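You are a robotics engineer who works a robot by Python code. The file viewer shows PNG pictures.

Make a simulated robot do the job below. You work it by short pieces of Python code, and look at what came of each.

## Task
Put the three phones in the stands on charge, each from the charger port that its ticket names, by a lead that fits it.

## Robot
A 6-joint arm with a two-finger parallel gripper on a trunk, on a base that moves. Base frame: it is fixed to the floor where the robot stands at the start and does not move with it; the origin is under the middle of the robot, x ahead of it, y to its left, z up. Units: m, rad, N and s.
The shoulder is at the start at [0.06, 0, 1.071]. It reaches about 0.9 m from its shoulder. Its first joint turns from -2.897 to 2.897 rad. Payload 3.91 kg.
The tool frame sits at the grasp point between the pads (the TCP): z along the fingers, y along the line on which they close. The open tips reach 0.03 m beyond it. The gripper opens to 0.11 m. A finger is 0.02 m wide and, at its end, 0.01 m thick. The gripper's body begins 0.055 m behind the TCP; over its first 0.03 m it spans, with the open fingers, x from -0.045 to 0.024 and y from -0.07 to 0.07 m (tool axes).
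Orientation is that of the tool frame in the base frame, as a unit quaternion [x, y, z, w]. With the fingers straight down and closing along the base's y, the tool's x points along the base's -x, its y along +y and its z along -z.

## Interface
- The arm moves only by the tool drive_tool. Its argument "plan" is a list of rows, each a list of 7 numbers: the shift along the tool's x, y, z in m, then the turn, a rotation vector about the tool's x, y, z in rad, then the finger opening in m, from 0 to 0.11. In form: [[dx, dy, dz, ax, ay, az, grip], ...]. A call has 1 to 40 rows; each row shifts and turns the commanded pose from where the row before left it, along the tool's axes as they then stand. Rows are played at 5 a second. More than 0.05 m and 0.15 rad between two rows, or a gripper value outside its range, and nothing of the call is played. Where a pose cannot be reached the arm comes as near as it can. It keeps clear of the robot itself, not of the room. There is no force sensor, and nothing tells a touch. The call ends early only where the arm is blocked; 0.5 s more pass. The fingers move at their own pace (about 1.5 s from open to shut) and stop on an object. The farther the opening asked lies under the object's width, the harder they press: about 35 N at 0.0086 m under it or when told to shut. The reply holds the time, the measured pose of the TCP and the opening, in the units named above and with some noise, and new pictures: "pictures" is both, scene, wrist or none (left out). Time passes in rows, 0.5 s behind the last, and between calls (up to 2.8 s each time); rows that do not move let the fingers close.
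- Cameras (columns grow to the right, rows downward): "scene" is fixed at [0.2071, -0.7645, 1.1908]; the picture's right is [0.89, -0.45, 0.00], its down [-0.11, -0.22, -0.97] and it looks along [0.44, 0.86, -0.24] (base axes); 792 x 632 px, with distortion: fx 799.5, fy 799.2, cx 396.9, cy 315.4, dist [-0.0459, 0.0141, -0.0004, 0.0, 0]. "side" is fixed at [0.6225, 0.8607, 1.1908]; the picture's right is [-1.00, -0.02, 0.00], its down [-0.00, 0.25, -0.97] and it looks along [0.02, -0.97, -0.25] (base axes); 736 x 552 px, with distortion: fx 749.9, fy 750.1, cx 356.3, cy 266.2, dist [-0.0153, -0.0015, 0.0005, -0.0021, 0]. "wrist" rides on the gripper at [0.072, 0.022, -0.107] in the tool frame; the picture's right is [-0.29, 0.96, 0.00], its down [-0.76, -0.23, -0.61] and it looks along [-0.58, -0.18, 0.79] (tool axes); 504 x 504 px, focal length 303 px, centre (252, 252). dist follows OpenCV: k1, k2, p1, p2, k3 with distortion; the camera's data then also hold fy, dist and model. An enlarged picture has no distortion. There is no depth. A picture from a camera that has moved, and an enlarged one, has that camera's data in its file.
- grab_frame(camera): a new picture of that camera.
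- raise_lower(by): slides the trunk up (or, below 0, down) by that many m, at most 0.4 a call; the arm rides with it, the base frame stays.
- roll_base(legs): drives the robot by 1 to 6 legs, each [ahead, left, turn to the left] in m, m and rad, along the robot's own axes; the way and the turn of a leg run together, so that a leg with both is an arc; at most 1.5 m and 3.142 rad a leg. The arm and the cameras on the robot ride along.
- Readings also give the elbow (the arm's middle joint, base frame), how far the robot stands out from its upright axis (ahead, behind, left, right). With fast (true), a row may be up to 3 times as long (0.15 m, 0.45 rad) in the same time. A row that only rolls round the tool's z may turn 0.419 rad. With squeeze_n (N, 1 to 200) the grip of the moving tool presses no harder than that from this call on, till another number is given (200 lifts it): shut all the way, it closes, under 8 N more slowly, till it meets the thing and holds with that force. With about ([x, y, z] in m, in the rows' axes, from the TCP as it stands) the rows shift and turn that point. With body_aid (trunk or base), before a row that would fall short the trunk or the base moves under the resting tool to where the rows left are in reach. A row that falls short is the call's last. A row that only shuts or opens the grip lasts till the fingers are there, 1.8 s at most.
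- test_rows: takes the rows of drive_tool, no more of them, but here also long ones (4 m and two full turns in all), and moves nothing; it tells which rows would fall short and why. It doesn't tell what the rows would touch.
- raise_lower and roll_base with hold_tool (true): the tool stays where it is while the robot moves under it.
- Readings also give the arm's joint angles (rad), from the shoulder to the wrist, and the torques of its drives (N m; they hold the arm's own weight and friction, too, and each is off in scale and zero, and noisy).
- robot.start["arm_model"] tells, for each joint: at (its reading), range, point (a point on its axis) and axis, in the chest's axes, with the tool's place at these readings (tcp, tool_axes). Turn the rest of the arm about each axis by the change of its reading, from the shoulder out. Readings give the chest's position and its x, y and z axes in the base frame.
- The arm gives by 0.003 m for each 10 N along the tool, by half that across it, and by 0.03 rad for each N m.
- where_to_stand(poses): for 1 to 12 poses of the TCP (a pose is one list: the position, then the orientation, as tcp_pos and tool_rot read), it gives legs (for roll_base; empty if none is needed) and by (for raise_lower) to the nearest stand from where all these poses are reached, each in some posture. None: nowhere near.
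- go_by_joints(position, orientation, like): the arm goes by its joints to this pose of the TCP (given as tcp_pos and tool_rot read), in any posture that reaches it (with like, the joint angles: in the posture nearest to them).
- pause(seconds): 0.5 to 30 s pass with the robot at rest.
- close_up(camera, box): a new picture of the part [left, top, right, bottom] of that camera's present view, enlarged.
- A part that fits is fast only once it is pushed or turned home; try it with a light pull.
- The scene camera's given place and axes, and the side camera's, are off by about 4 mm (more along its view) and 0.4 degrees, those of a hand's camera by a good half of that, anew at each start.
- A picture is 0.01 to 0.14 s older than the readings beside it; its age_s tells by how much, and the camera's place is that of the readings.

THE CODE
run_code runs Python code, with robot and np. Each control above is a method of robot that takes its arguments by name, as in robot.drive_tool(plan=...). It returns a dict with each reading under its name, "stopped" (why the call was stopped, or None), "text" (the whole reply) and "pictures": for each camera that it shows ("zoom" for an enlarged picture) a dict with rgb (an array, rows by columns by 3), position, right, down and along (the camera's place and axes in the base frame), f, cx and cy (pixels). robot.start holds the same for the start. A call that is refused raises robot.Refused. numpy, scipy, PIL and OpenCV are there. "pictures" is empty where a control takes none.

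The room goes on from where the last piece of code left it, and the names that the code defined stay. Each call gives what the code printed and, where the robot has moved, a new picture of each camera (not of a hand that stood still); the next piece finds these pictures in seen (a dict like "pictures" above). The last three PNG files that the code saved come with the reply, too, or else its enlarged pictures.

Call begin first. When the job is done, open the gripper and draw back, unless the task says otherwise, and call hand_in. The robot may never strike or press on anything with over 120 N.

Request:
begin()

```text
The code runs in /workdir/runs/start0.
time_s: 0.0
tcp_pos: [0.2562, -0.2232, 1.1819]
tool_rot: [0.0, 1.0, 0.0, 0.0]
finger_gap: 0.11
joint angles: [0.85, -0.016, 0.0, 1.637, 0.0, 1.52, -0.85]
joint torques: [0.27, -4.77, 0.51, -9.46, 0.0, 0.04, -0.02]
elbow: [0.0384, 0.0244, 1.4339]
trunk travel left (down, up): [-0.511, 0.079]
robot x, y, heading: [-0.0014, -0.0009, -0.002]
stands out: [0.311, 0.296, 0.296, 0.296]
chest position: [0.0012, 0.0008, 1.0704]
chest axes: [[1.0, 0.0, 0.0], [0.0, 1.0, -0.0001], [0.0, 0.0001, 1.0]]
at 0 s; pictures: scene, wrist, side
```

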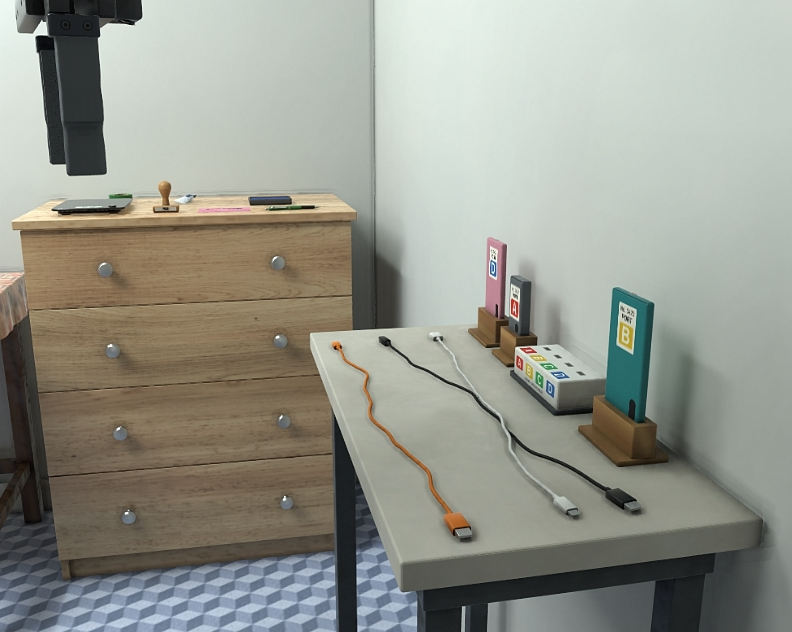

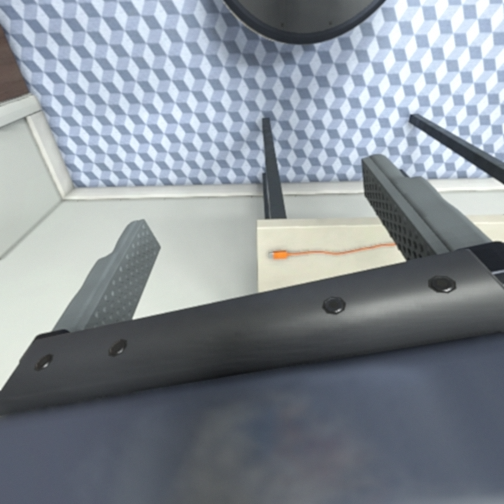

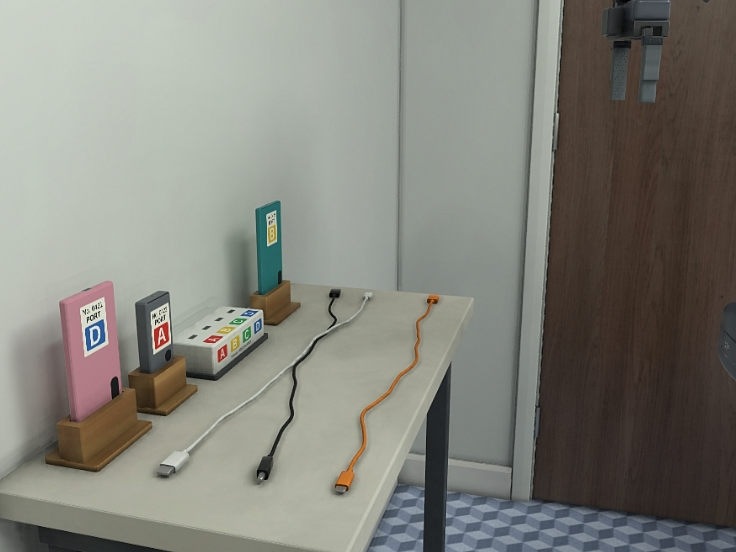

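```python
print(robot.start.keys())
print(robot.start['text'])
print(robot.start['arm_model'])
from PIL import Image
def save(p,name):
    Image.fromarray(np.asarray(p['rgb']).astype(np.uint8)).save(name)
r=robot.close_up(camera='scene',box=[460,220,680,470]); save(r['pictures']['zoom'],'a.png'); print({k:v for k,v in r['pictures']['zoom'].items() if k!='rgb'}, r['pictures']['zoom']['rgb'].shape)
r=robot.close_up(camera='side',box=[30,250,290,480]); save(r['pictures']['zoom'],'b.png')
r=robot.close_up(camera='scene',box=[430,460,660,560]); save(r['pictures']['zoom'],'c.png')
```

```text
dict_keys(['stopped', 'text', 'time_s', 'tcp_pos', 'tool_rot', 'finger_gap', 'joint angles', 'joint torques', 'elbow', 'trunk travel left (down, up)', 'robot x, y, heading', 'stands out', 'chest position', 'chest axes', 'pictures', 'arm_model'])
time_s: 0.0
tcp_pos: [0.2562, -0.2232, 1.1819]
tool_rot: [0.0, 1.0, 0.0, 0.0]
finger_gap: 0.11
joint angles: [0.85, -0.016, 0.0, 1.637, 0.0, 1.52, -0.85]
joint torques: [0.27, -4.77, 0.51, -9.46, 0.0, 0.04, -0.02]
elbow: [0.0384, 0.0244, 1.4339]
trunk travel left (down, up): [-0.511, 0.079]
robot x, y, heading: [-0.0014, -0.0009, -0.002]
stands out: [0.311, 0.296, 0.296, 0.296]
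chest position: [0.0012, 0.0008, 1.0704]
chest axes: [[1.0, 0.0, 0.0], [0.0, 1.0, -0.0001], [0.0, 0.0001, 1.0]]
{'at': [0.8491, -0.01623, 0.0, 1.63764, 0.0, 1.52018, -0.84945], 'range': [[-2.86234, 2.86234], [-1.46608, 2.05949], [0.0, 0.0], [0.03491, 2.6529], [-2.86234, 2.86234], [-2.00713, 2.00713], [-3.00197, 3.00197]], 'point': [[0.06, -0.0001, -0.1655], [0.06, -0.0002, 0.0002], [0.0588, 0.0012, 0.1093], [0.0363, 0.0268, 0.3636], [0.1062, -0.0527, 0.3282], [0.257, -0.224, 0.3166], [0.257, -0.224, 0.2466]], 'axis': [[0.0, 0.0001, -1.0], [0.7507, 0.6606, 0.0001], [0.0, 0.0, 0.0], [0.7507, 0.6606, 0.0001], [0.6598, -0.7498, -0.0507], [0.7507, 0.6606, 0.0001], [0.0, 0.0001, -1.0]], 'slides': [False, False, False, False, False, False, False], 'tcp': [0.257, -0.224, 0.1116], 'tool_axes': [[-1.0, -0.0003, 0.0], [-0.0003, 1.0, 0.0001], [0.0, 0.0001, -1.0]]}
{'position': array([ 0.2071, -0.7645,  1.1908]), 'right': array([ 0.8908, -0.4545,  0.    ]), 'down': array([-0.1105, -0.2166, -0.97  ]), 'along': array([ 0.4408,  0.864 , -0.2431]), 'f': 2007.1, 'cx': -41.4, 'cy': 240.9, 'age_s': 0.107} (632, 792, 3)
at 0 s; pictures: a.png, b.png, c.png
```

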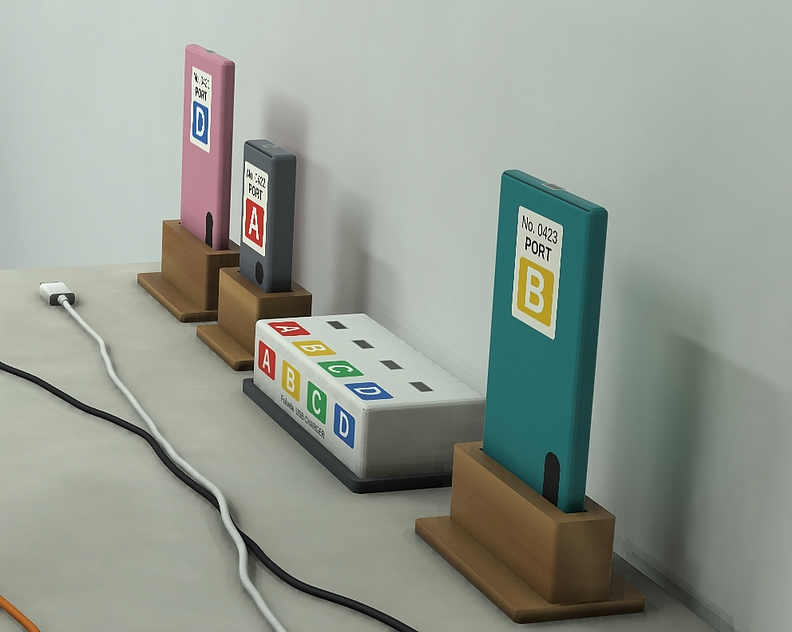

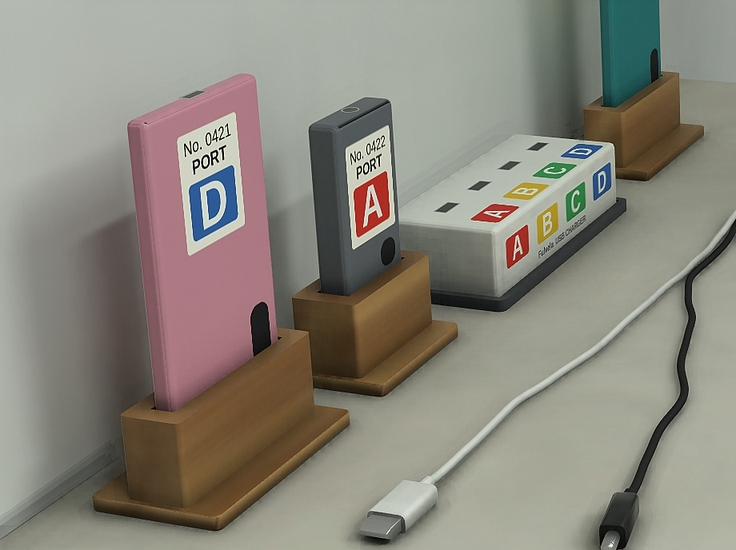

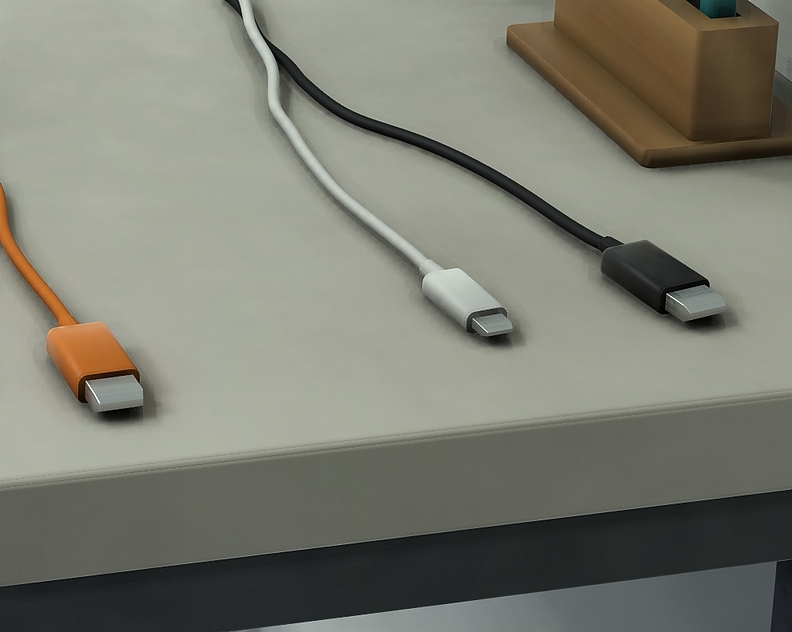

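```python
Z={}
def zoom(cam,box,name):
    r=robot.close_up(camera=cam,box=box); p=r['pictures']['zoom']; save(p,name); Z[name]=p; return p
zoom('side',[140,435,370,510],'a.png')
zoom('side',[50,260,180,330],'b.png')
zoom('side',[315,270,445,320],'c.png')
```

```text
at 0 s; pictures: a.png, b.png, c.png
```

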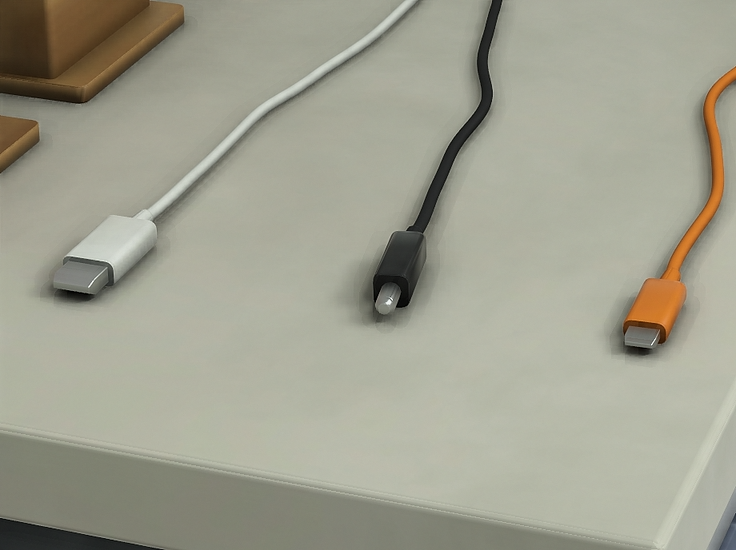

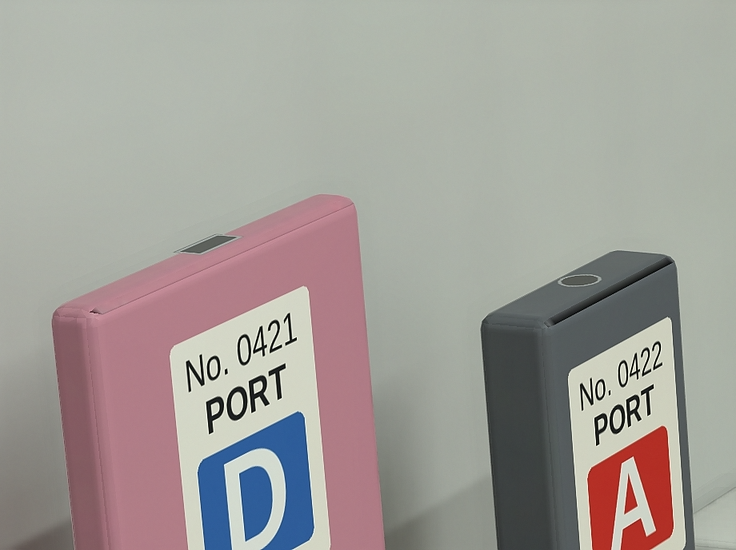

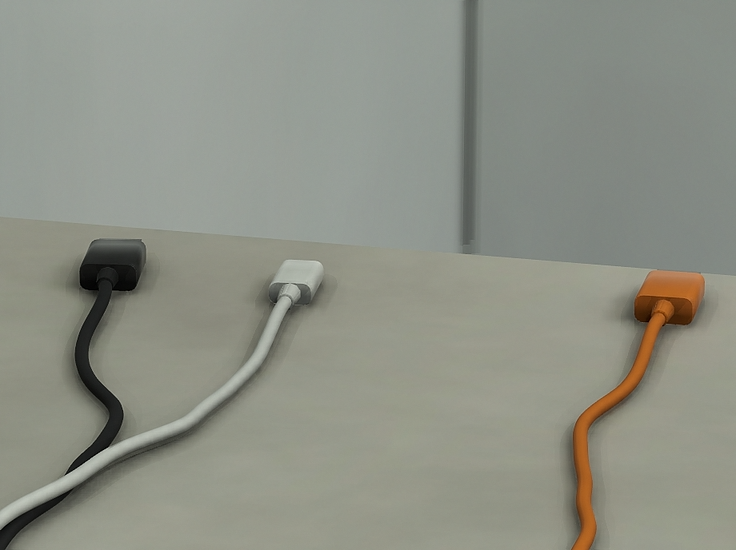

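```python
import cv2
from scipy.spatial.transform import Rotation as Rot
np.set_printoptions(precision=4,suppress=True,linewidth=150)
S=robot.start['pictures']
for k in S: print(k,{a:b for a,b in S[k].items() if a!='rgb'})
def ray(p,uv):
    f=p['f']; fy=p.get('fy',f)
    if 'dist' in p and p['dist'] is not None:
        K=np.array([[f,0,p['cx']],[0,fy,p['cy']],[0,0,1]])
        x,y=cv2.undistortPoints(np.array([[uv]],float),K,np.array(p['dist'],float))[0,0]
    else:
        x,y=(uv[0]-p['cx'])/f,(uv[1]-p['cy'])/fy
    d=np.array(p['right'])*x+np.array(p['down'])*y+np.array(p['along'])
    return np.array(p['position'],float),d/np.linalg.norm(d)
def proj(p,P):
    P=np.atleast_2d(P)-np.array(p['position'])
    c=np.stack([P@np.array(p['right']),P@np.array(p['down']),P@np.array(p['along'])],1)
    f=p['f']; fy=p.get('fy',f)
    K=np.array([[f,0,p['cx']],[0,fy,p['cy']],[0,0,1]])
    D=np.array(p['dist'],float) if 'dist' in p and p['dist'] is not None else np.zeros(5)
    return cv2.projectPoints(c,np.zeros(3),np.zeros(3),K,D)[0][:,0]
def tri(obs):
    A=np.zeros((3,3));b=np.zeros(3)
    rs=[ray(p,uv) for p,uv in obs]
    for o,d in rs:
        M=np.eye(3)-np.outer(d,d);A+=M;b+=M@o
    X=np.linalg.solve(A,b)
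    return X,[round(float(np.linalg.norm(np.cross(X-o,d))),4) for o,d in rs]
def onz(p,uv,z):
    o,d=ray(p,uv); return o+d*(z-o[2])/d[2]
sc,sd=S['scene'],S['side']
pts={'orangeA':((458,523),(433,298)),'whiteC':((563,504),(367,295)),'blackA':((619,497),(335,293)),
'orangeC':((337,344),(344,479)),'blackB':((385,341),(265,467)),'whiteA':((436,335),(175,462)),
'pinkport':((498,239),(87,290)),'greyport':((521,277),(153,296)),'tealport':((634,293),(268,204)),
'portA':((547,349),(188,336)),'portD':((579,372),(220,314)),'tablecorner_near':((400,565),(474,298)),'tablecorner_far':((310,333),(370,545))}
for k,(a,b) in pts.items(): print(k,*tri([(sc,a),(sd,b)]))
```

```text
scene {'position': array([ 0.2071, -0.7645,  1.1908]), 'right': array([ 0.8908, -0.4545,  0.    ]), 'down': array([-0.1105, -0.2166, -0.97  ]), 'along': array([ 0.4408,  0.864 , -0.2431]), 'f': 799.5, 'cx': 396.9, 'cy': 315.4, 'fy': 799.2, 'dist': array([-0.0459,  0.0141, -0.0004,  0.    ,  0.    ]), 'model': 'radial', 'age_s': 0.107}
wrist {'position': array([ 0.1844, -0.2022,  1.2899]), 'right': array([ 0.2893,  0.9573, -0.0003]), 'down': array([ 0.7598, -0.2295,  0.6084]), 'along': array([ 0.5822, -0.1762, -0.7937]), 'f': 302.8, 'cx': 252.0, 'cy': 252.0, 'age_s': 0.097}
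side {'position': array([0.6225, 0.8607, 1.1908]), 'right': array([-0.9998, -0.0197,  0.    ]), 'down': array([-0.0049,  0.249 , -0.9685]), 'along': array([ 0.0191, -0.9683, -0.249 ]), 'f': 749.9, 'cx': 356.3, 'cy': 266.2, 'fy': 750.1, 'dist': array([-0.0153, -0.0015,  0.0005, -0.0021,  0.    ]), 'model': 'radial', 'age_s': 0.096}
orangeA [ 0.5278 -0.2459  0.8573] [0.0017, 0.0017]
whiteC [ 0.6287 -0.2594  0.8573] [0.0011, 0.0011]
blackA [ 0.68   -0.2732  0.8572] [0.0023, 0.0023]
orangeC [0.6453 0.2931 0.8602] [0.0015, 0.0015]
blackB [0.715  0.2737 0.8603] [0.0019, 0.0019]
whiteA [0.7969 0.2644 0.8604] [0.0034, 0.0034]
pinkport [0.8775 0.2216 1.0076] [0.0046, 0.0046]
greyport [0.849  0.121  0.9712] [0.0038, 0.0038]
tealport [ 0.7687 -0.1808  1.0161] [0.0036, 0.0036]
portA [0.8355 0.037  0.8945] [0.0007, 0.0007]
portD [ 0.8155 -0.0522  0.8922] [0.0003, 0.0003]
tablecorner_near [ 0.4609 -0.2702  0.8498] [0.0011, 0.0011]
tablecorner_far [0.6283 0.3756 0.857 ] [0.0072, 0.0072]
at 0 s; pictures: none, as the robot has not moved
```

```python
for i in range(4):
    r=robot.pause(seconds=0.5); print(r['tcp_pos'],r['tool_rot'],r['finger_gap'],r['joint angles'],r['joint torques'])
print(r.keys())
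zoom('scene',[500,320,632,425],'a.png')
zoom('side',[160,280,283,372],'b.png')
zoom('scene',[570,250,702,355],'c.png')
```

```text
[0.2562, -0.2233, 1.182] [0.0, 1.0, 0.0, 0.0] 0.11 [0.85, -0.016, 0.0, 1.637, 0.0, 1.52, -0.85] [0.22, -4.73, 0.36, -9.69, 0.04, 0.02, -0.07]
[0.2562, -0.2232, 1.1819] [0.0, 1.0, 0.0, 0.0] 0.11 [0.85, -0.016, 0.0, 1.637, 0.0, 1.52, -0.85] [0.25, -4.91, 0.61, -9.72, -0.01, 0.03, -0.01]
[0.2562, -0.2232, 1.1819] [0.0, 1.0, 0.0, 0.0] 0.11 [0.85, -0.016, 0.0, 1.637, 0.0, 1.52, -0.85] [0.36, -4.82, 0.4, -9.54, 0.0, 0.03, -0.08]
[0.2562, -0.2232, 1.1819] [0.0, 1.0, 0.0, 0.0] 0.11 [0.85, -0.016, 0.0, 1.637, 0.0, 1.52, -0.85] [0.22, -5.19, 0.46, -9.68, 0.02, 0.03, 0.0]
dict_keys(['stopped', 'text', 'time_s', 'tcp_pos', 'tool_rot', 'finger_gap', 'joint angles', 'joint torques', 'elbow', 'trunk travel left (down, up)', 'robot x, y, heading', 'stands out', 'chest position', 'chest axes', 'pictures'])
at 2 s; pictures: scene, wrist, side, a.png, b.png, c.png
```

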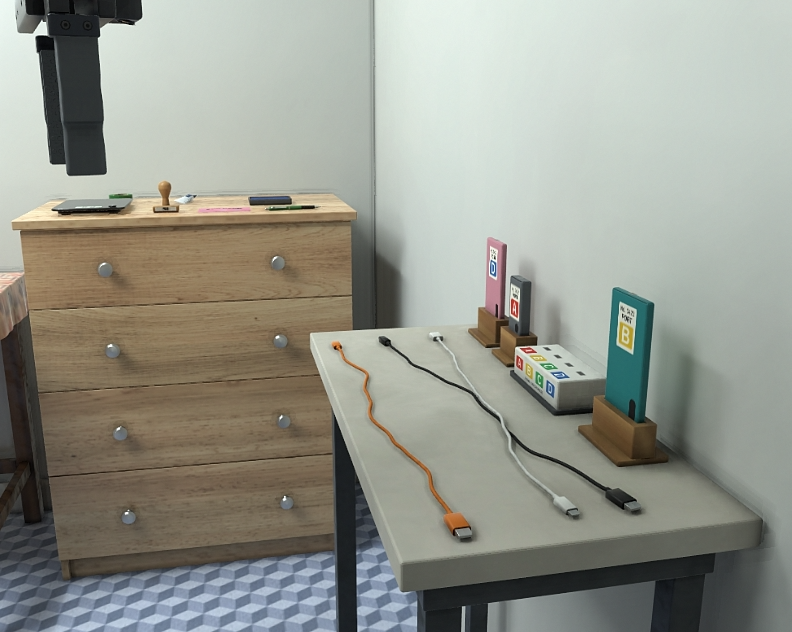

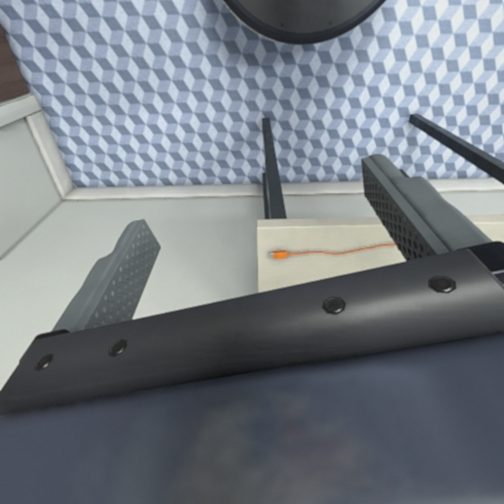

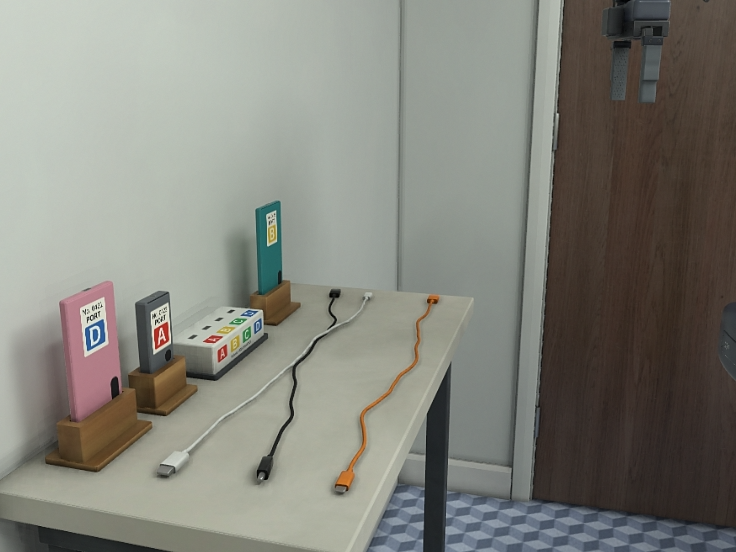

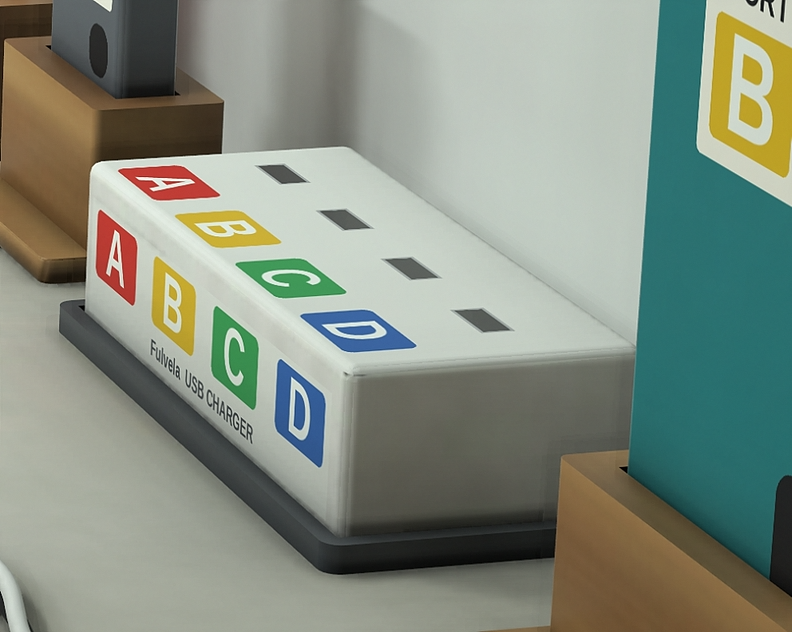

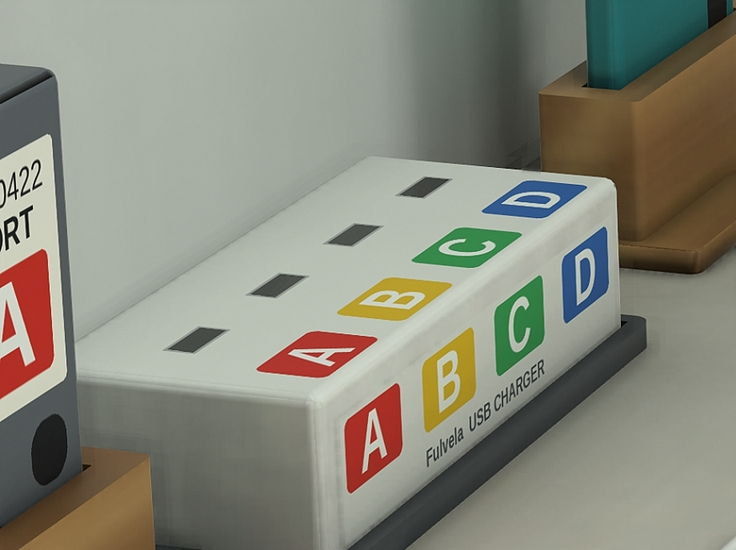

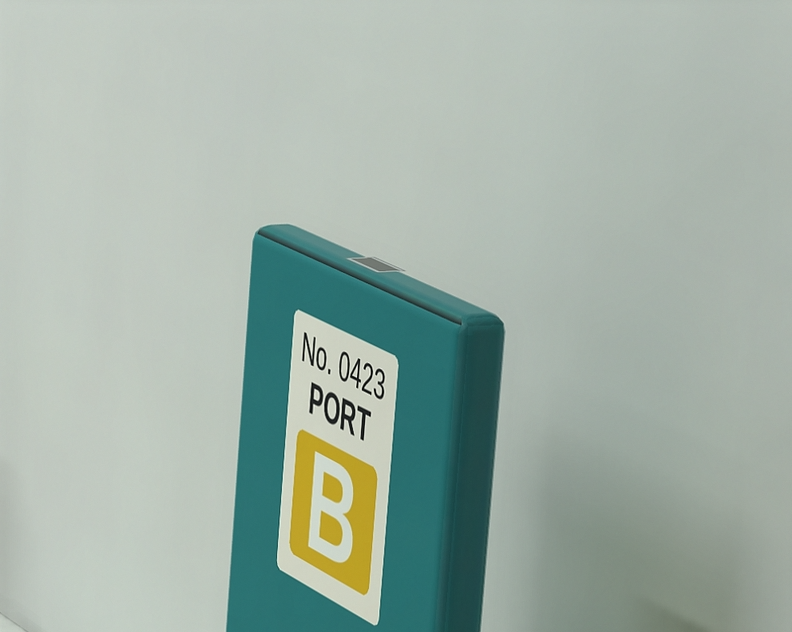

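```python
from scipy.optimize import least_squares
AM=robot.start['arm_model']
q0=np.array(AM['at']); PT=np.array(AM['point']); AX=np.array(AM['axis']); RG=np.array(AM['range'])
T0p=np.array(AM['tcp']); T0R=np.array(AM['tool_axes']).T
IDX=[0,1,3,4,5,6]
def fk(q,full=False):
    R=np.eye(3);p=np.zeros(3);pts=[]
    for i in range(7):
        pts.append(R@PT[i]+p)
        if i==2: continue
        Ri=Rot.from_rotvec(AX[i]/np.linalg.norm(AX[i])*(q[i]-q0[i])).as_matrix()
        p=p+R@(PT[i]-Ri@PT[i]); R=R@Ri
    if full: return R@T0p+p,R@T0R,np.array(pts)
    return R@T0p+p,R@T0R
def ik(P,R,base,qi):
    # base=(x,y,heading,chestz)
    Rb=Rot.from_euler('z',base[2]).as_matrix(); pb=np.array([base[0],base[1],base[3]])
    Pl=Rb.T@(P-pb); Rl=Rb.T@R
    def f(x):
        q=np.zeros(7);q[IDX]=x
        p,r=fk(q); return np.r_[p-Pl,0.3*Rot.from_matrix(r@Rl.T).as_rotvec()]
    s=least_squares(f,np.clip(np.array(qi)[IDX],RG[IDX,0]+1e-3,RG[IDX,1]-1e-3),bounds=(RG[IDX,0],RG[IDX,1]))
    q=np.zeros(7);q[IDX]=s.x
    return q,np.linalg.norm(s.fun)
TH=-0.245
N=np.array([np.cos(TH),np.sin(TH),0]); Tt=np.array([-np.sin(TH),np.cos(TH),0]); UP=np.array([0,0,1.])
def Rtool(head,pitch):
    # fingers point along heading 'head', 'pitch' rad below the horizontal (pi/2 = straight down); camera (tool x) on top/behind
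    h=np.array([np.cos(head),np.sin(head),0])
    z=h*np.cos(pitch)-UP*np.sin(pitch)
    x=h*np.sin(pitch)+UP*np.cos(pitch)
    return np.stack([x,np.cross(z,x),z],1)
print(Rtool(0,np.pi/2), Rtool(np.pi,np.pi/2))
for k,(a,b) in pts.items():
    X=tri([(sc,a),(sd,b)])[0]; print(k,round(X@N,3),round(X@Tt,3),round(X[2],3))
```

```text
[[ 1.  0.  0.]
 [ 0. -1.  0.]
 [ 0.  0. -1.]] [[-1.  0. -0.]
 [ 0.  1.  0.]
 [ 0.  0. -1.]]
orangeA 0.572 -0.111 0.857
whiteC 0.673 -0.099 0.857
blackA 0.726 -0.1 0.857
orangeC 0.555 0.441 0.86
blackB 0.627 0.439 0.86
whiteA 0.709 0.45 0.86
pinkport 0.798 0.428 1.008
greyport 0.794 0.323 0.971
tealport 0.79 0.011 1.016
portA 0.802 0.239 0.894
portD 0.804 0.147 0.892
tablecorner_near 0.513 -0.15 0.85
tablecorner_far 0.518 0.517 0.857
at 2 s; pictures: none, as the robot has not moved
```

```python
def W(n,t,z): return n*N+t*Tt+z*UP
def hd(a): # horizontal unit vector at angle a from N toward Tt
    return N*np.cos(a)+Tt*np.sin(a)
def Rins(phi,yaw=0):
    h=hd(yaw); z=h*np.cos(phi)-UP*np.sin(phi); x=-h*np.sin(phi)-UP*np.cos(phi)
    return np.stack([x,np.cross(z,x),z],1)
def Rpick(phi,a):
    d=hd(a); z=d*np.sin(phi)-UP*np.cos(phi); x=d*np.cos(phi)+UP*np.sin(phi)
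    return np.stack([x,np.cross(z,x),z],1)
ph=np.radians(38)
poses={'oA':(W(.572,-.111,.857),Rpick(ph,-np.pi/2)),'bA':(W(.726,-.1,.857),Rpick(ph,-np.pi/2)),'oC':(W(.555,.441,.857),Rpick(ph,np.pi/2)),'wA':(W(.709,.45,.857),Rpick(ph,np.pi/2)),
'pink':(W(.798,.428,1.05),Rins(ph)),'grey':(W(.794,.323,1.0),Rins(ph)),'teal':(W(.79,.011,1.06),Rins(ph)),'A':(W(.802,.239,.915),Rins(ph)),'D':(W(.802,.147,.915),Rins(ph))}
for bn,cz in [(0.08,0.75),(0.08,0.85),(0.14,0.72),(0.14,0.8)]:
    b=W(bn,0.2,0); print('stand',bn,cz)
    for k,(P,R) in poses.items():
        best=None
        for j7 in (-1.5,0,1.5):
            q,e=ik(P-0.025*R[:,2],R,(b[0],b[1],TH,cz),[0,0.3,0,1.2,0,0.8,j7])
            if best is None or e<best[1]-1e-5: best=(q,e)
        print('  ',k,np.round(best[0][IDX],2),round(best[1],4))
```

```text
stand 0.08 0.75
   oA [ 0.37  0.45  1.19 -0.64  1.29 -1.83] 0.0
   bA [ 0.26  0.93  0.42 -0.64  1.59 -1.91] 0.0
   oC [-0.24  0.35  1.33 -2.48 -1.34 -1.45] 0.0
   wA [-0.19  0.81  0.63 -2.49 -1.56 -1.34] 0.0
   pink [-0.45  0.77  0.23 -0.36  1.31  0.38] 0.0
   grey [-0.25  0.53  0.77 -0.24  0.97  0.3 ] 0.0
   teal [ 0.38  0.67  0.36  0.31  1.25 -0.34] 0.0
   A [-0.08  0.49  1.07 -0.1   0.67  0.13] 0.0
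   D [ 0.11  0.5   1.07  0.14  0.68 -0.18] 0.0
stand 0.08 0.85
   oA [ 0.37  0.53  1.39 -0.71  1.07 -1.64] 0.0
   bA [ 0.26  0.93  0.71 -0.65  1.35 -1.74] 0.0
   oC [-0.24  0.44  1.52 -2.42 -1.13 -1.64] 0.0
   wA [-0.19  0.84  0.87 -2.47 -1.34 -1.51] 0.0
   pink [-0.45  0.64  0.75 -0.43  0.94  0.55] 0.0
   grey [-0.25  0.52  1.08 -0.32  0.68  0.41] 0.0
   teal [ 0.38  0.56  0.84  0.38  0.91 -0.49] 0.0
   A [-0.08  0.56  1.29 -0.17  0.4   0.2 ] 0.0
   D [ 0.11  0.56  1.28  0.22  0.41 -0.27] 0.0
stand 0.14 0.72
   oA [ 0.43  0.29  1.31 -0.62  1.29 -1.9 ] 0.0
   bA [ 0.29  0.7   0.72 -0.63  1.51 -1.89] 0.0
   oC [-0.27  0.18  1.44 -2.49 -1.37 -1.38] 0.0
   wA [-0.21  0.61  0.87 -2.49 -1.52 -1.35] 0.0
   pink [-0.5   0.57  0.45 -0.4   1.3   0.44] 0.0
   grey [-0.29  0.36  0.91 -0.27  1.    0.33] 0.0
   teal [ 0.43  0.5   0.54  0.35  1.27 -0.39] 0.0
   A [-0.09  0.32  1.22 -0.11  0.7   0.14] 0.0
   D [ 0.12  0.32  1.21  0.15  0.71 -0.19] 0.0
stand 0.14 0.8
   oA [ 0.43  0.34  1.49 -0.68  1.11 -1.75] 0.0
   bA [ 0.29  0.72  0.93 -0.65  1.33 -1.76] 0.0
   oC [-0.27  0.23  1.62 -2.45 -1.18 -1.54] 0.0
   wA [-0.21  0.63  1.07 -2.47 -1.34 -1.48] 0.0
   pink [-0.5   0.48  0.84 -0.46  1.03  0.57] 0.0
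   grey [-0.29  0.34  1.17 -0.33  0.77  0.42] 0.0
   teal [ 0.43  0.41  0.91  0.4   1.   -0.5 ] 0.0
   A [-0.09  0.36  1.41 -0.16  0.47  0.2 ] 0.0
   D [ 0.12  0.36  1.41  0.21  0.48 -0.27] 0.0
at 2 s; pictures: none, as the robot has not moved
```

```python
r=robot.roll_base(legs=[[0,0,TH+0.002],[0.13,0.2,0]])
print(r['text'])
```

```text
time_s: 4.7
tcp_pos: [0.3683, -0.1177, 1.1811]
tool_rot: [0.121, 0.993, 0.0, 0.0]
finger_gap: 0.11
joint angles: [0.85, -0.016, 0.0, 1.637, 0.0, 1.52, -0.85]
joint torques: [-0.51, -5.3, 0.4, -9.19, 0.17, 0.13, 0.0]
elbow: [0.2133, 0.178, 1.4356]
trunk travel left (down, up): [-0.511, 0.079]
robot x, y, heading: [0.1699, 0.1634, -0.245]
stands out: [0.311, 0.296, 0.296, 0.296]
chest position: [0.1727, 0.162, 1.0726]
chest axes: [[0.9705, -0.2409, 0.0003], [0.2409, 0.9705, 0.0004], [-0.0004, -0.0003, 1.0]]
at 5 s; pictures: scene, wrist, side
```

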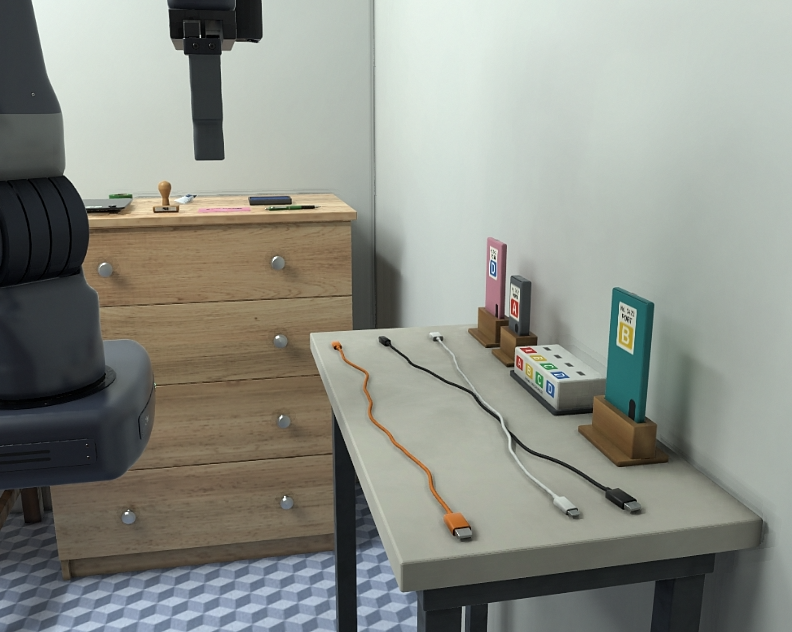

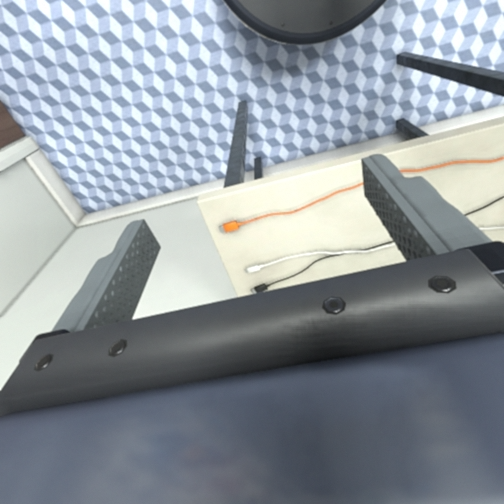

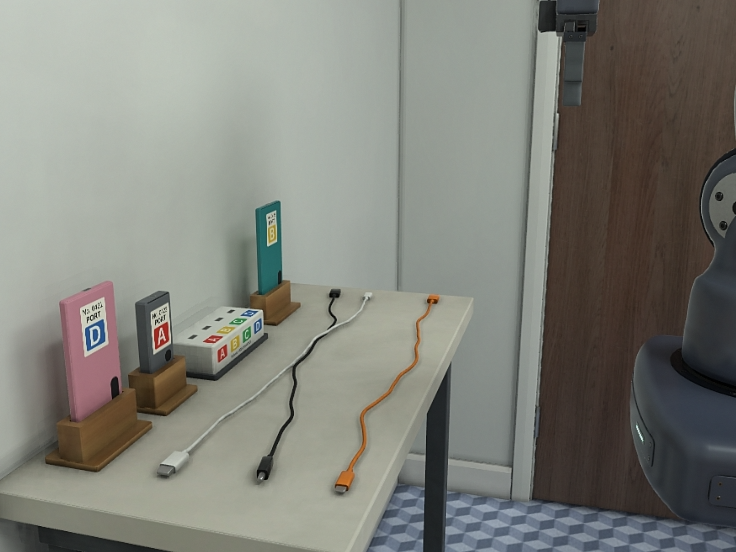

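```python
ST={'r':r,'grip':0.11}
def cur():
    r=ST['r']; return np.array(r['tcp_pos']),Rot.from_quat(r['tool_rot']).as_matrix()
def ntz(P): P=np.asarray(P); return np.stack([P@N,P@Tt,P[...,2]],-1)
def rows_between(P0,R0,P1,R1,grip,step=0.02,astep=0.08,nmin=1):
    rv=Rot.from_matrix(R0.T@R1).as_rotvec()
    n=int(max(nmin,np.ceil(np.linalg.norm(P1-P0)/step),np.ceil(np.linalg.norm(rv)/astep)))
    rows=[];Rp=R0
    for i in range(n):
        d=Rp.T@(P1-P0)/n
        rows.append([*map(float,d),*map(float,rv/n),float(grip)])
        Rp=Rp@Rot.from_rotvec(rv/n).as_matrix()
    return rows
def show(r=None):
    r=r or ST['r']
    print('t',r['time_s'],'ntz',ntz(np.array(r['tcp_pos'])),'rot',r['tool_rot'],'gap',r['finger_gap'],'q',r['joint angles'],'tau',r['joint torques'],'chestz',r['chest position'][2],'stopped',r['stopped'])
def play(rows,**kw):
    for i in range(0,len(rows),40):
        r=robot.drive_tool(plan=rows[i:i+40],**kw); ST['r']=r
        if r['stopped'] or 'short' in r['text']:
            print('STOP',r['text']); return False
    return True
def go(way,grip=None,step=0.02,astep=0.08,test=True,start=None,**kw):
    if grip is not None: ST['grip']=grip
    P,R=start if start is not None else cur(); rows=[]
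    for P1,R1 in way:
        rows+=rows_between(P,R,np.array(P1),R1,ST['grip'],step,astep); P,R=np.array(P1),R1
    ok=play(rows,**kw); ST['cmd']=(P,R)
    Pm,Rm=cur(); show(); print('   err mm',np.round(ntz(Pm-P)*1000,2),'rot mrad',np.round(ntz(Rot.from_matrix(Rm@R.T).as_rotvec())*1000,1))
    return ok
P,R=cur()
rows=rows_between(P,R,W(0.62,0.2,1.12),Rins(np.pi/2),0.11,0.03,0.1)
print(robot.test_rows(plan=rows)['text'])
go([(W(0.62,0.2,1.12),Rins(np.pi/2))],step=0.03)
```

```text
every row is in reach
t 8.1 ntz [0.6192 0.1995 1.12  ] rot [0.121, 0.993, 0.0, 0.0] gap 0.11 q [0.002, 0.379, 0.0, 1.388, 0.0, 1.375, -0.002] tau [0.42, -10.49, 0.55, -8.71, 0.08, -0.01, -0.04] chestz 1.0707 stopped None
   err mm [-0.79 -0.55  0.  ] rot mrad [-0.   0.   2.5]
at 8 s; pictures: scene, wrist, side
```

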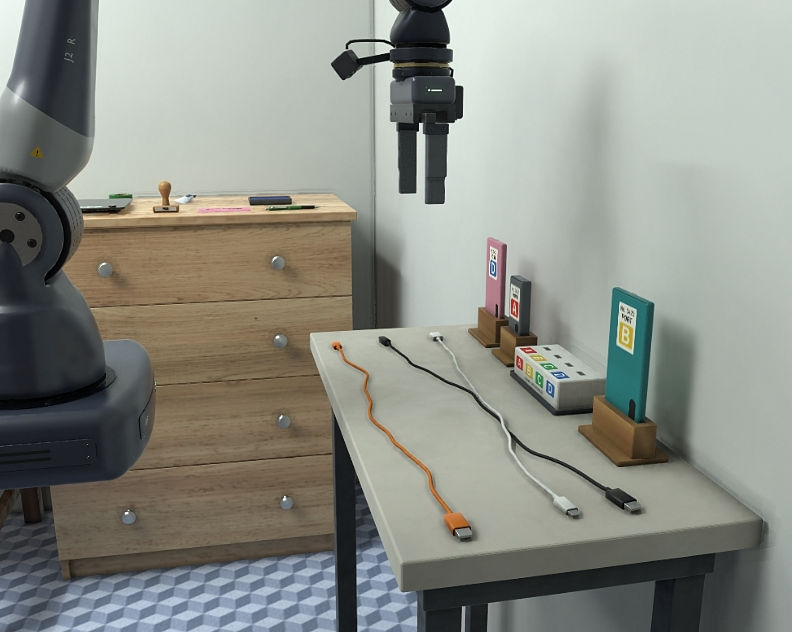

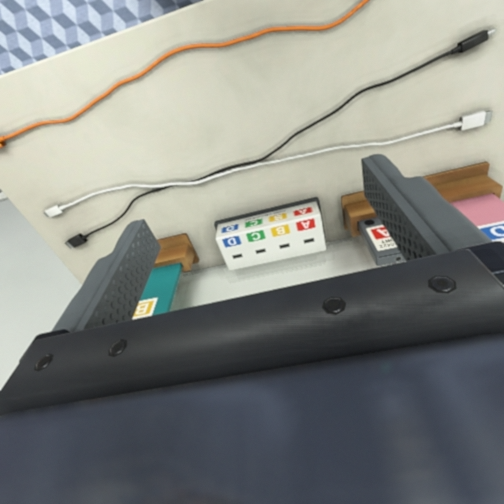

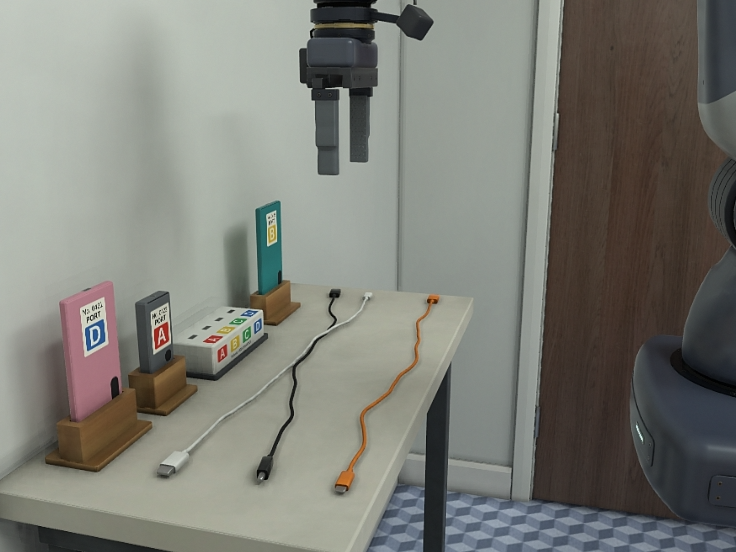

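```python
r=robot.raise_lower(by=-0.12,hold_tool=True); ST['r']=r; show()
go([(W(0.66,0.2,1.05),Rins(np.radians(60)))],step=0.03)
r=robot.raise_lower(by=-0.15,hold_tool=True); ST['r']=r; show()
```

```text
t 10.5 ntz [0.6202 0.2004 1.1214] rot [0.121, 0.993, 0.0, 0.0] gap 0.11 q [0.0, 0.344, 0.0, 1.07, 0.0, 1.728, -0.002] tau [0.53, -10.37, 0.41, -9.33, 0.04, 0.08, -0.13] chestz 0.9509 stopped None
t 12.3 ntz [0.6587 0.1992 1.0496] rot [0.117, 0.958, -0.033, 0.258] gap 0.11 q [0.003, 0.195, 0.0, 1.545, -0.002, 0.876, -0.002] tau [0.49, -8.33, 0.48, -10.17, -0.04, -0.53, -0.01] chestz 0.951 stopped None
   err mm [-1.25 -0.77 -0.4 ] rot mrad [-2.9 -2.9  1.2]
t 15.1 ntz [0.659  0.1991 1.0499] rot [0.117, 0.959, -0.033, 0.257] gap 0.11 q [0.003, 0.182, 0.0, 1.114, 0.0, 1.323, -0.003] tau [0.07, -8.22, 0.48, -10.02, 0.02, -0.61, -0.01] chestz 0.8021 stopped None
at 15 s; pictures: scene, wrist, side
```

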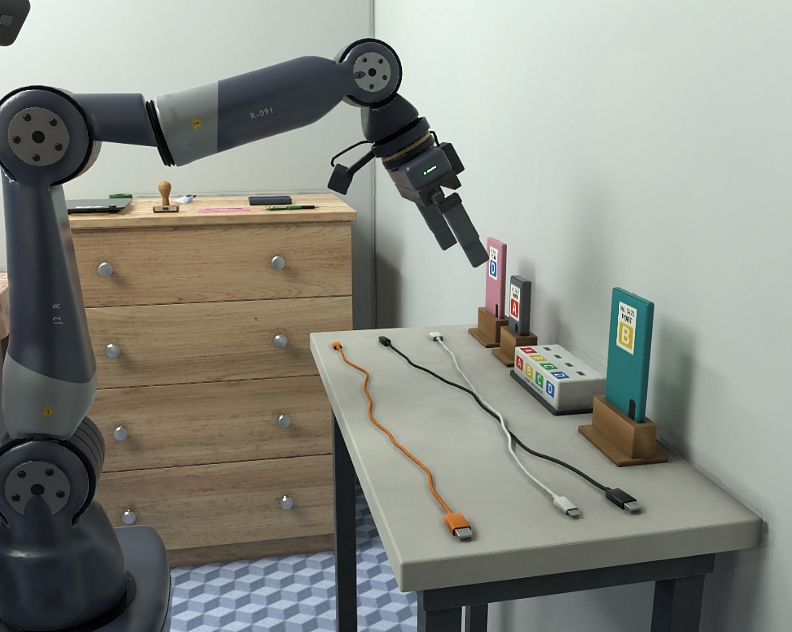

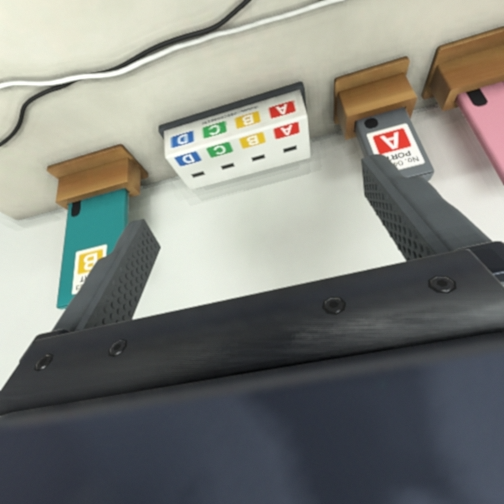

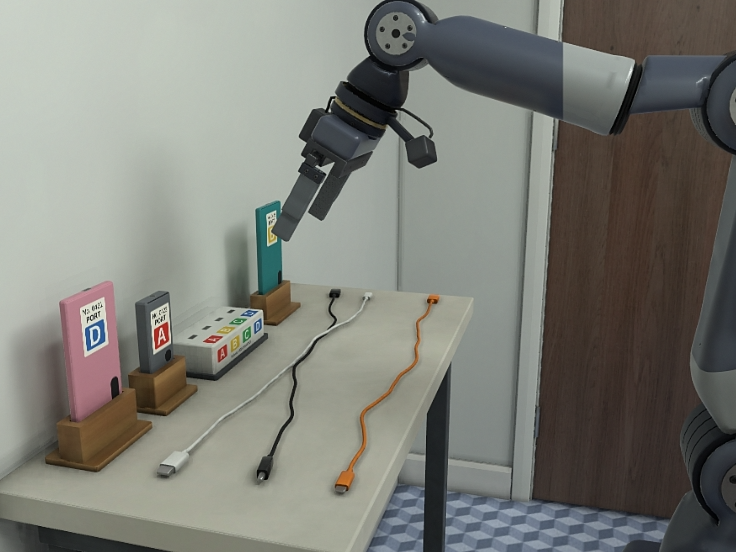

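```python
def wz(P,name,half=42,cam='wrist',sv=None):
    r=robot.grab_frame(camera=cam); p=r['pictures'][cam]
    u,v=proj(p,P)[0]; H,Wd=p['rgb'].shape[:2]
    hw=half*Wd/H
    u=np.clip(u,hw,Wd-hw); v=np.clip(v,half,H-half)
    box=[int(round(u-hw)),int(round(v-half)),int(round(u+hw)),int(round(v+half))]
    r2=robot.close_up(camera=cam,box=box); z=r2['pictures']['zoom']
    z['tcp']=np.array(r2.get('tcp_pos',ST['r']['tcp_pos'])); z['rot']=np.array(r2.get('tool_rot',ST['r']['tool_rot'])); z['cam']=cam; z['gap']=r2.get('finger_gap',ST['r']['finger_gap']); z['q']=ST['r']['joint angles']
    Z[name]=z
    if sv: save(z,sv)
    return z
CH=W(0.803,0.193,0.893)
go([(W(0.76,0.19,0.98),Rins(np.radians(80)))])
z=wz(CH,'ch1',half=90,sv='a.png'); print({k:v for k,v in z.items() if k!='rgb'})
```

```text
t 16.9 ntz [0.7611 0.1878 0.9791] rot [0.125, 0.988, -0.009, 0.085] gap 0.11 q [0.023, 0.688, 0.0, 0.56, 0.007, 1.721, -0.014] tau [0.41, -14.57, 0.42, -9.99, 0.1, -0.11, -0.04] chestz 0.8021 stopped None
   err mm [ 1.07 -2.19 -0.9 ] rot mrad [ 3.5  3.3 -6.4]
{'position': array([0.7017, 0.042 , 1.0717]), 'right': array([0.5136, 0.8563, 0.0538]), 'down': array([ 0.567 , -0.3858,  0.7278]), 'along': array([ 0.644 , -0.3432, -0.6837]), 'f': 847.9, 'cx': 207.2, 'cy': 408.8, 'age_s': 0.113, 'tcp': array([ 0.7839, -0.0024,  0.9791]), 'rot': array([ 0.125,  0.988, -0.009,  0.085]), 'cam': 'wrist', 'gap': 0.11, 'q': [0.023, 0.688, 0.0, 0.56, 0.007, 1.721, -0.014]}
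at 17 s; pictures: scene, wrist, side, a.png
```

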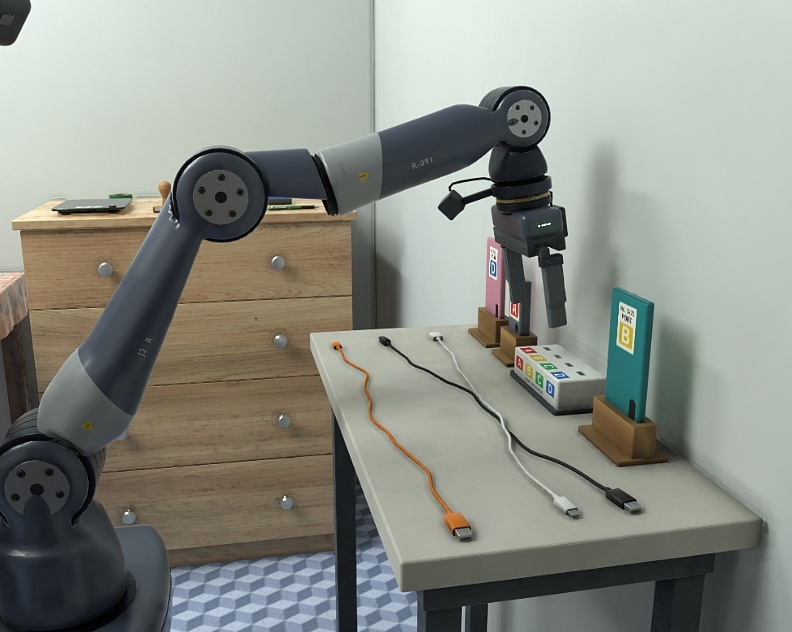

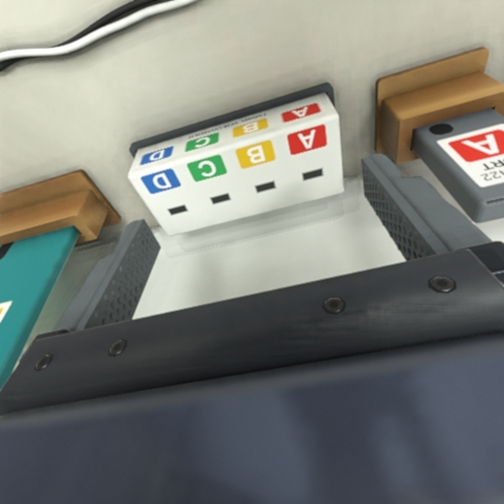

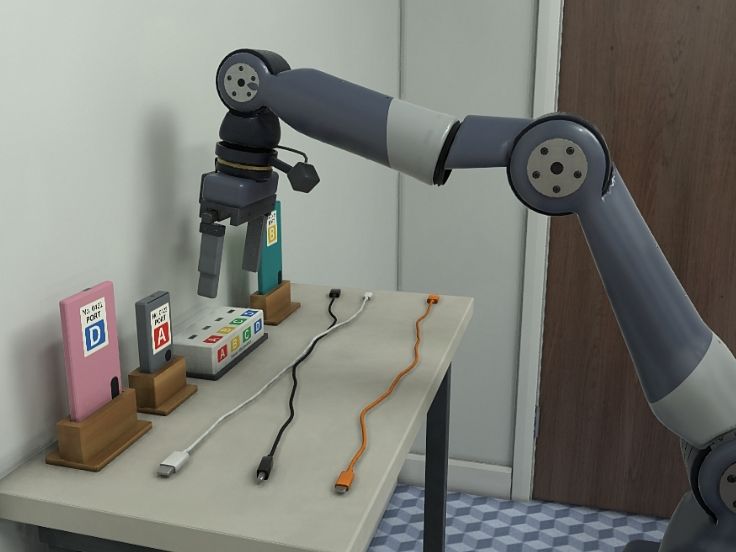

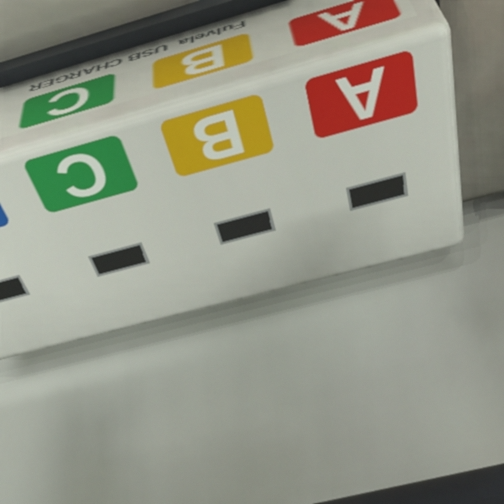

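```python
CH=W(0.803,0.177,0.893)
def snap(P,name,half,cam='wrist',sv=None): return wz(P,name,half,cam,sv)
snap(CH,'ch1',95)
r=robot.drive_tool(plan=[[0,0,0,0,0,0,0.11]]); ST['r']=r; show()
views=[(W(0.75,0.19,1.0),Rins(np.radians(75),0.5)),(W(0.75,0.17,1.0),Rins(np.radians(75),-0.5)),(W(0.74,0.18,0.96),Rins(np.radians(55),0)),(W(0.72,0.18,0.95),Rins(np.radians(40),0))]
for i,v in enumerate(views):
    go([v]); robot.pause(seconds=0.5); snap(CH,f'ch{i+2}',110)
def mosaic(names,fn,cols=3):
    ims=[Z[n]['rgb'] if isinstance(n,str) else n for n in names]
    h=max(i.shape[0] for i in ims); w=max(i.shape[1] for i in ims); rows=(len(ims)+cols-1)//cols
    M=np.zeros((rows*h,min(cols,len(ims))*w,3),np.uint8)
    for k,i in enumerate(ims): M[(k//cols)*h:(k//cols)*h+i.shape[0],(k%cols)*w:(k%cols)*w+i.shape[1]]=i
    Image.fromarray(M).save(fn)
snap(CH,'ch_sc',53,'scene'); snap(CH,'ch_sd',46,'side')
mosaic([f'ch{i}' for i in range(1,6)],'a.png'); mosaic(['ch_sc','ch_sd'],'b.png')
```

```text
t 17.2 ntz [0.7599 0.1911 0.9775] rot [0.125, 0.988, -0.009, 0.085] gap 0.11 q [0.021, 0.686, 0.0, 0.56, 0.007, 1.721, -0.012] tau [0.18, -14.83, 0.74, -9.42, 0.02, -0.24, -0.01] chestz 0.8021 stopped None
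t 19.0 ntz [0.7501 0.1889 1.0016] rot [-0.129, 0.983, 0.017, 0.131] gap 0.11 q [0.073, 0.625, 0.0, 0.602, 0.145, 1.689, -0.543] tau [0.04, -13.88, 0.54, -9.27, 0.19, -0.3, 0.01] chestz 0.8021 stopped None
   err mm [ 0.09 -1.12  1.6 ] rot mrad [ 1.2 -2.9  5.9]
t 22.4 ntz [0.7506 0.1695 0.9997] rot [0.36, 0.923, -0.049, 0.122] gap 0.11 q [0.009, 0.62, 0.0, 0.614, -0.126, 1.674, 0.464] tau [-0.13, -13.39, 0.69, -10.23, -0.22, -0.19, -0.02] chestz 0.8021 stopped None
   err mm [ 0.6  -0.48 -0.3 ] rot mrad [-3.3 -0.5  0.9]
t 25.0 ntz [0.7392 0.181  0.9614] rot [0.118, 0.947, -0.038, 0.298] gap 0.11 q [0.045, 0.349, 0.0, 1.208, 0.028, 0.974, -0.051] tau [-0.01, -10.1, 0.5, -10.78, -0.04, -0.53, 0.0] chestz 0.8021 stopped None
   err mm [-0.83  1.    1.4 ] rot mrad [-1.6  0.9 -3.4]
t 26.6 ntz [0.7207 0.1799 0.9486] rot [0.112, 0.899, -0.052, 0.421] gap 0.11 q [0.054, 0.213, 0.0, 1.518, 0.077, 0.536, -0.098] tau [-0.04, -8.7, 0.42, -10.89, 0.0, -0.78, 0.0] chestz 0.8021 stopped None
   err mm [ 0.69 -0.12 -1.4 ] rot mrad [ 0.8 -3.2 -2.5]
at 27 s; pictures: scene, wrist, side, a.png, b.png
```

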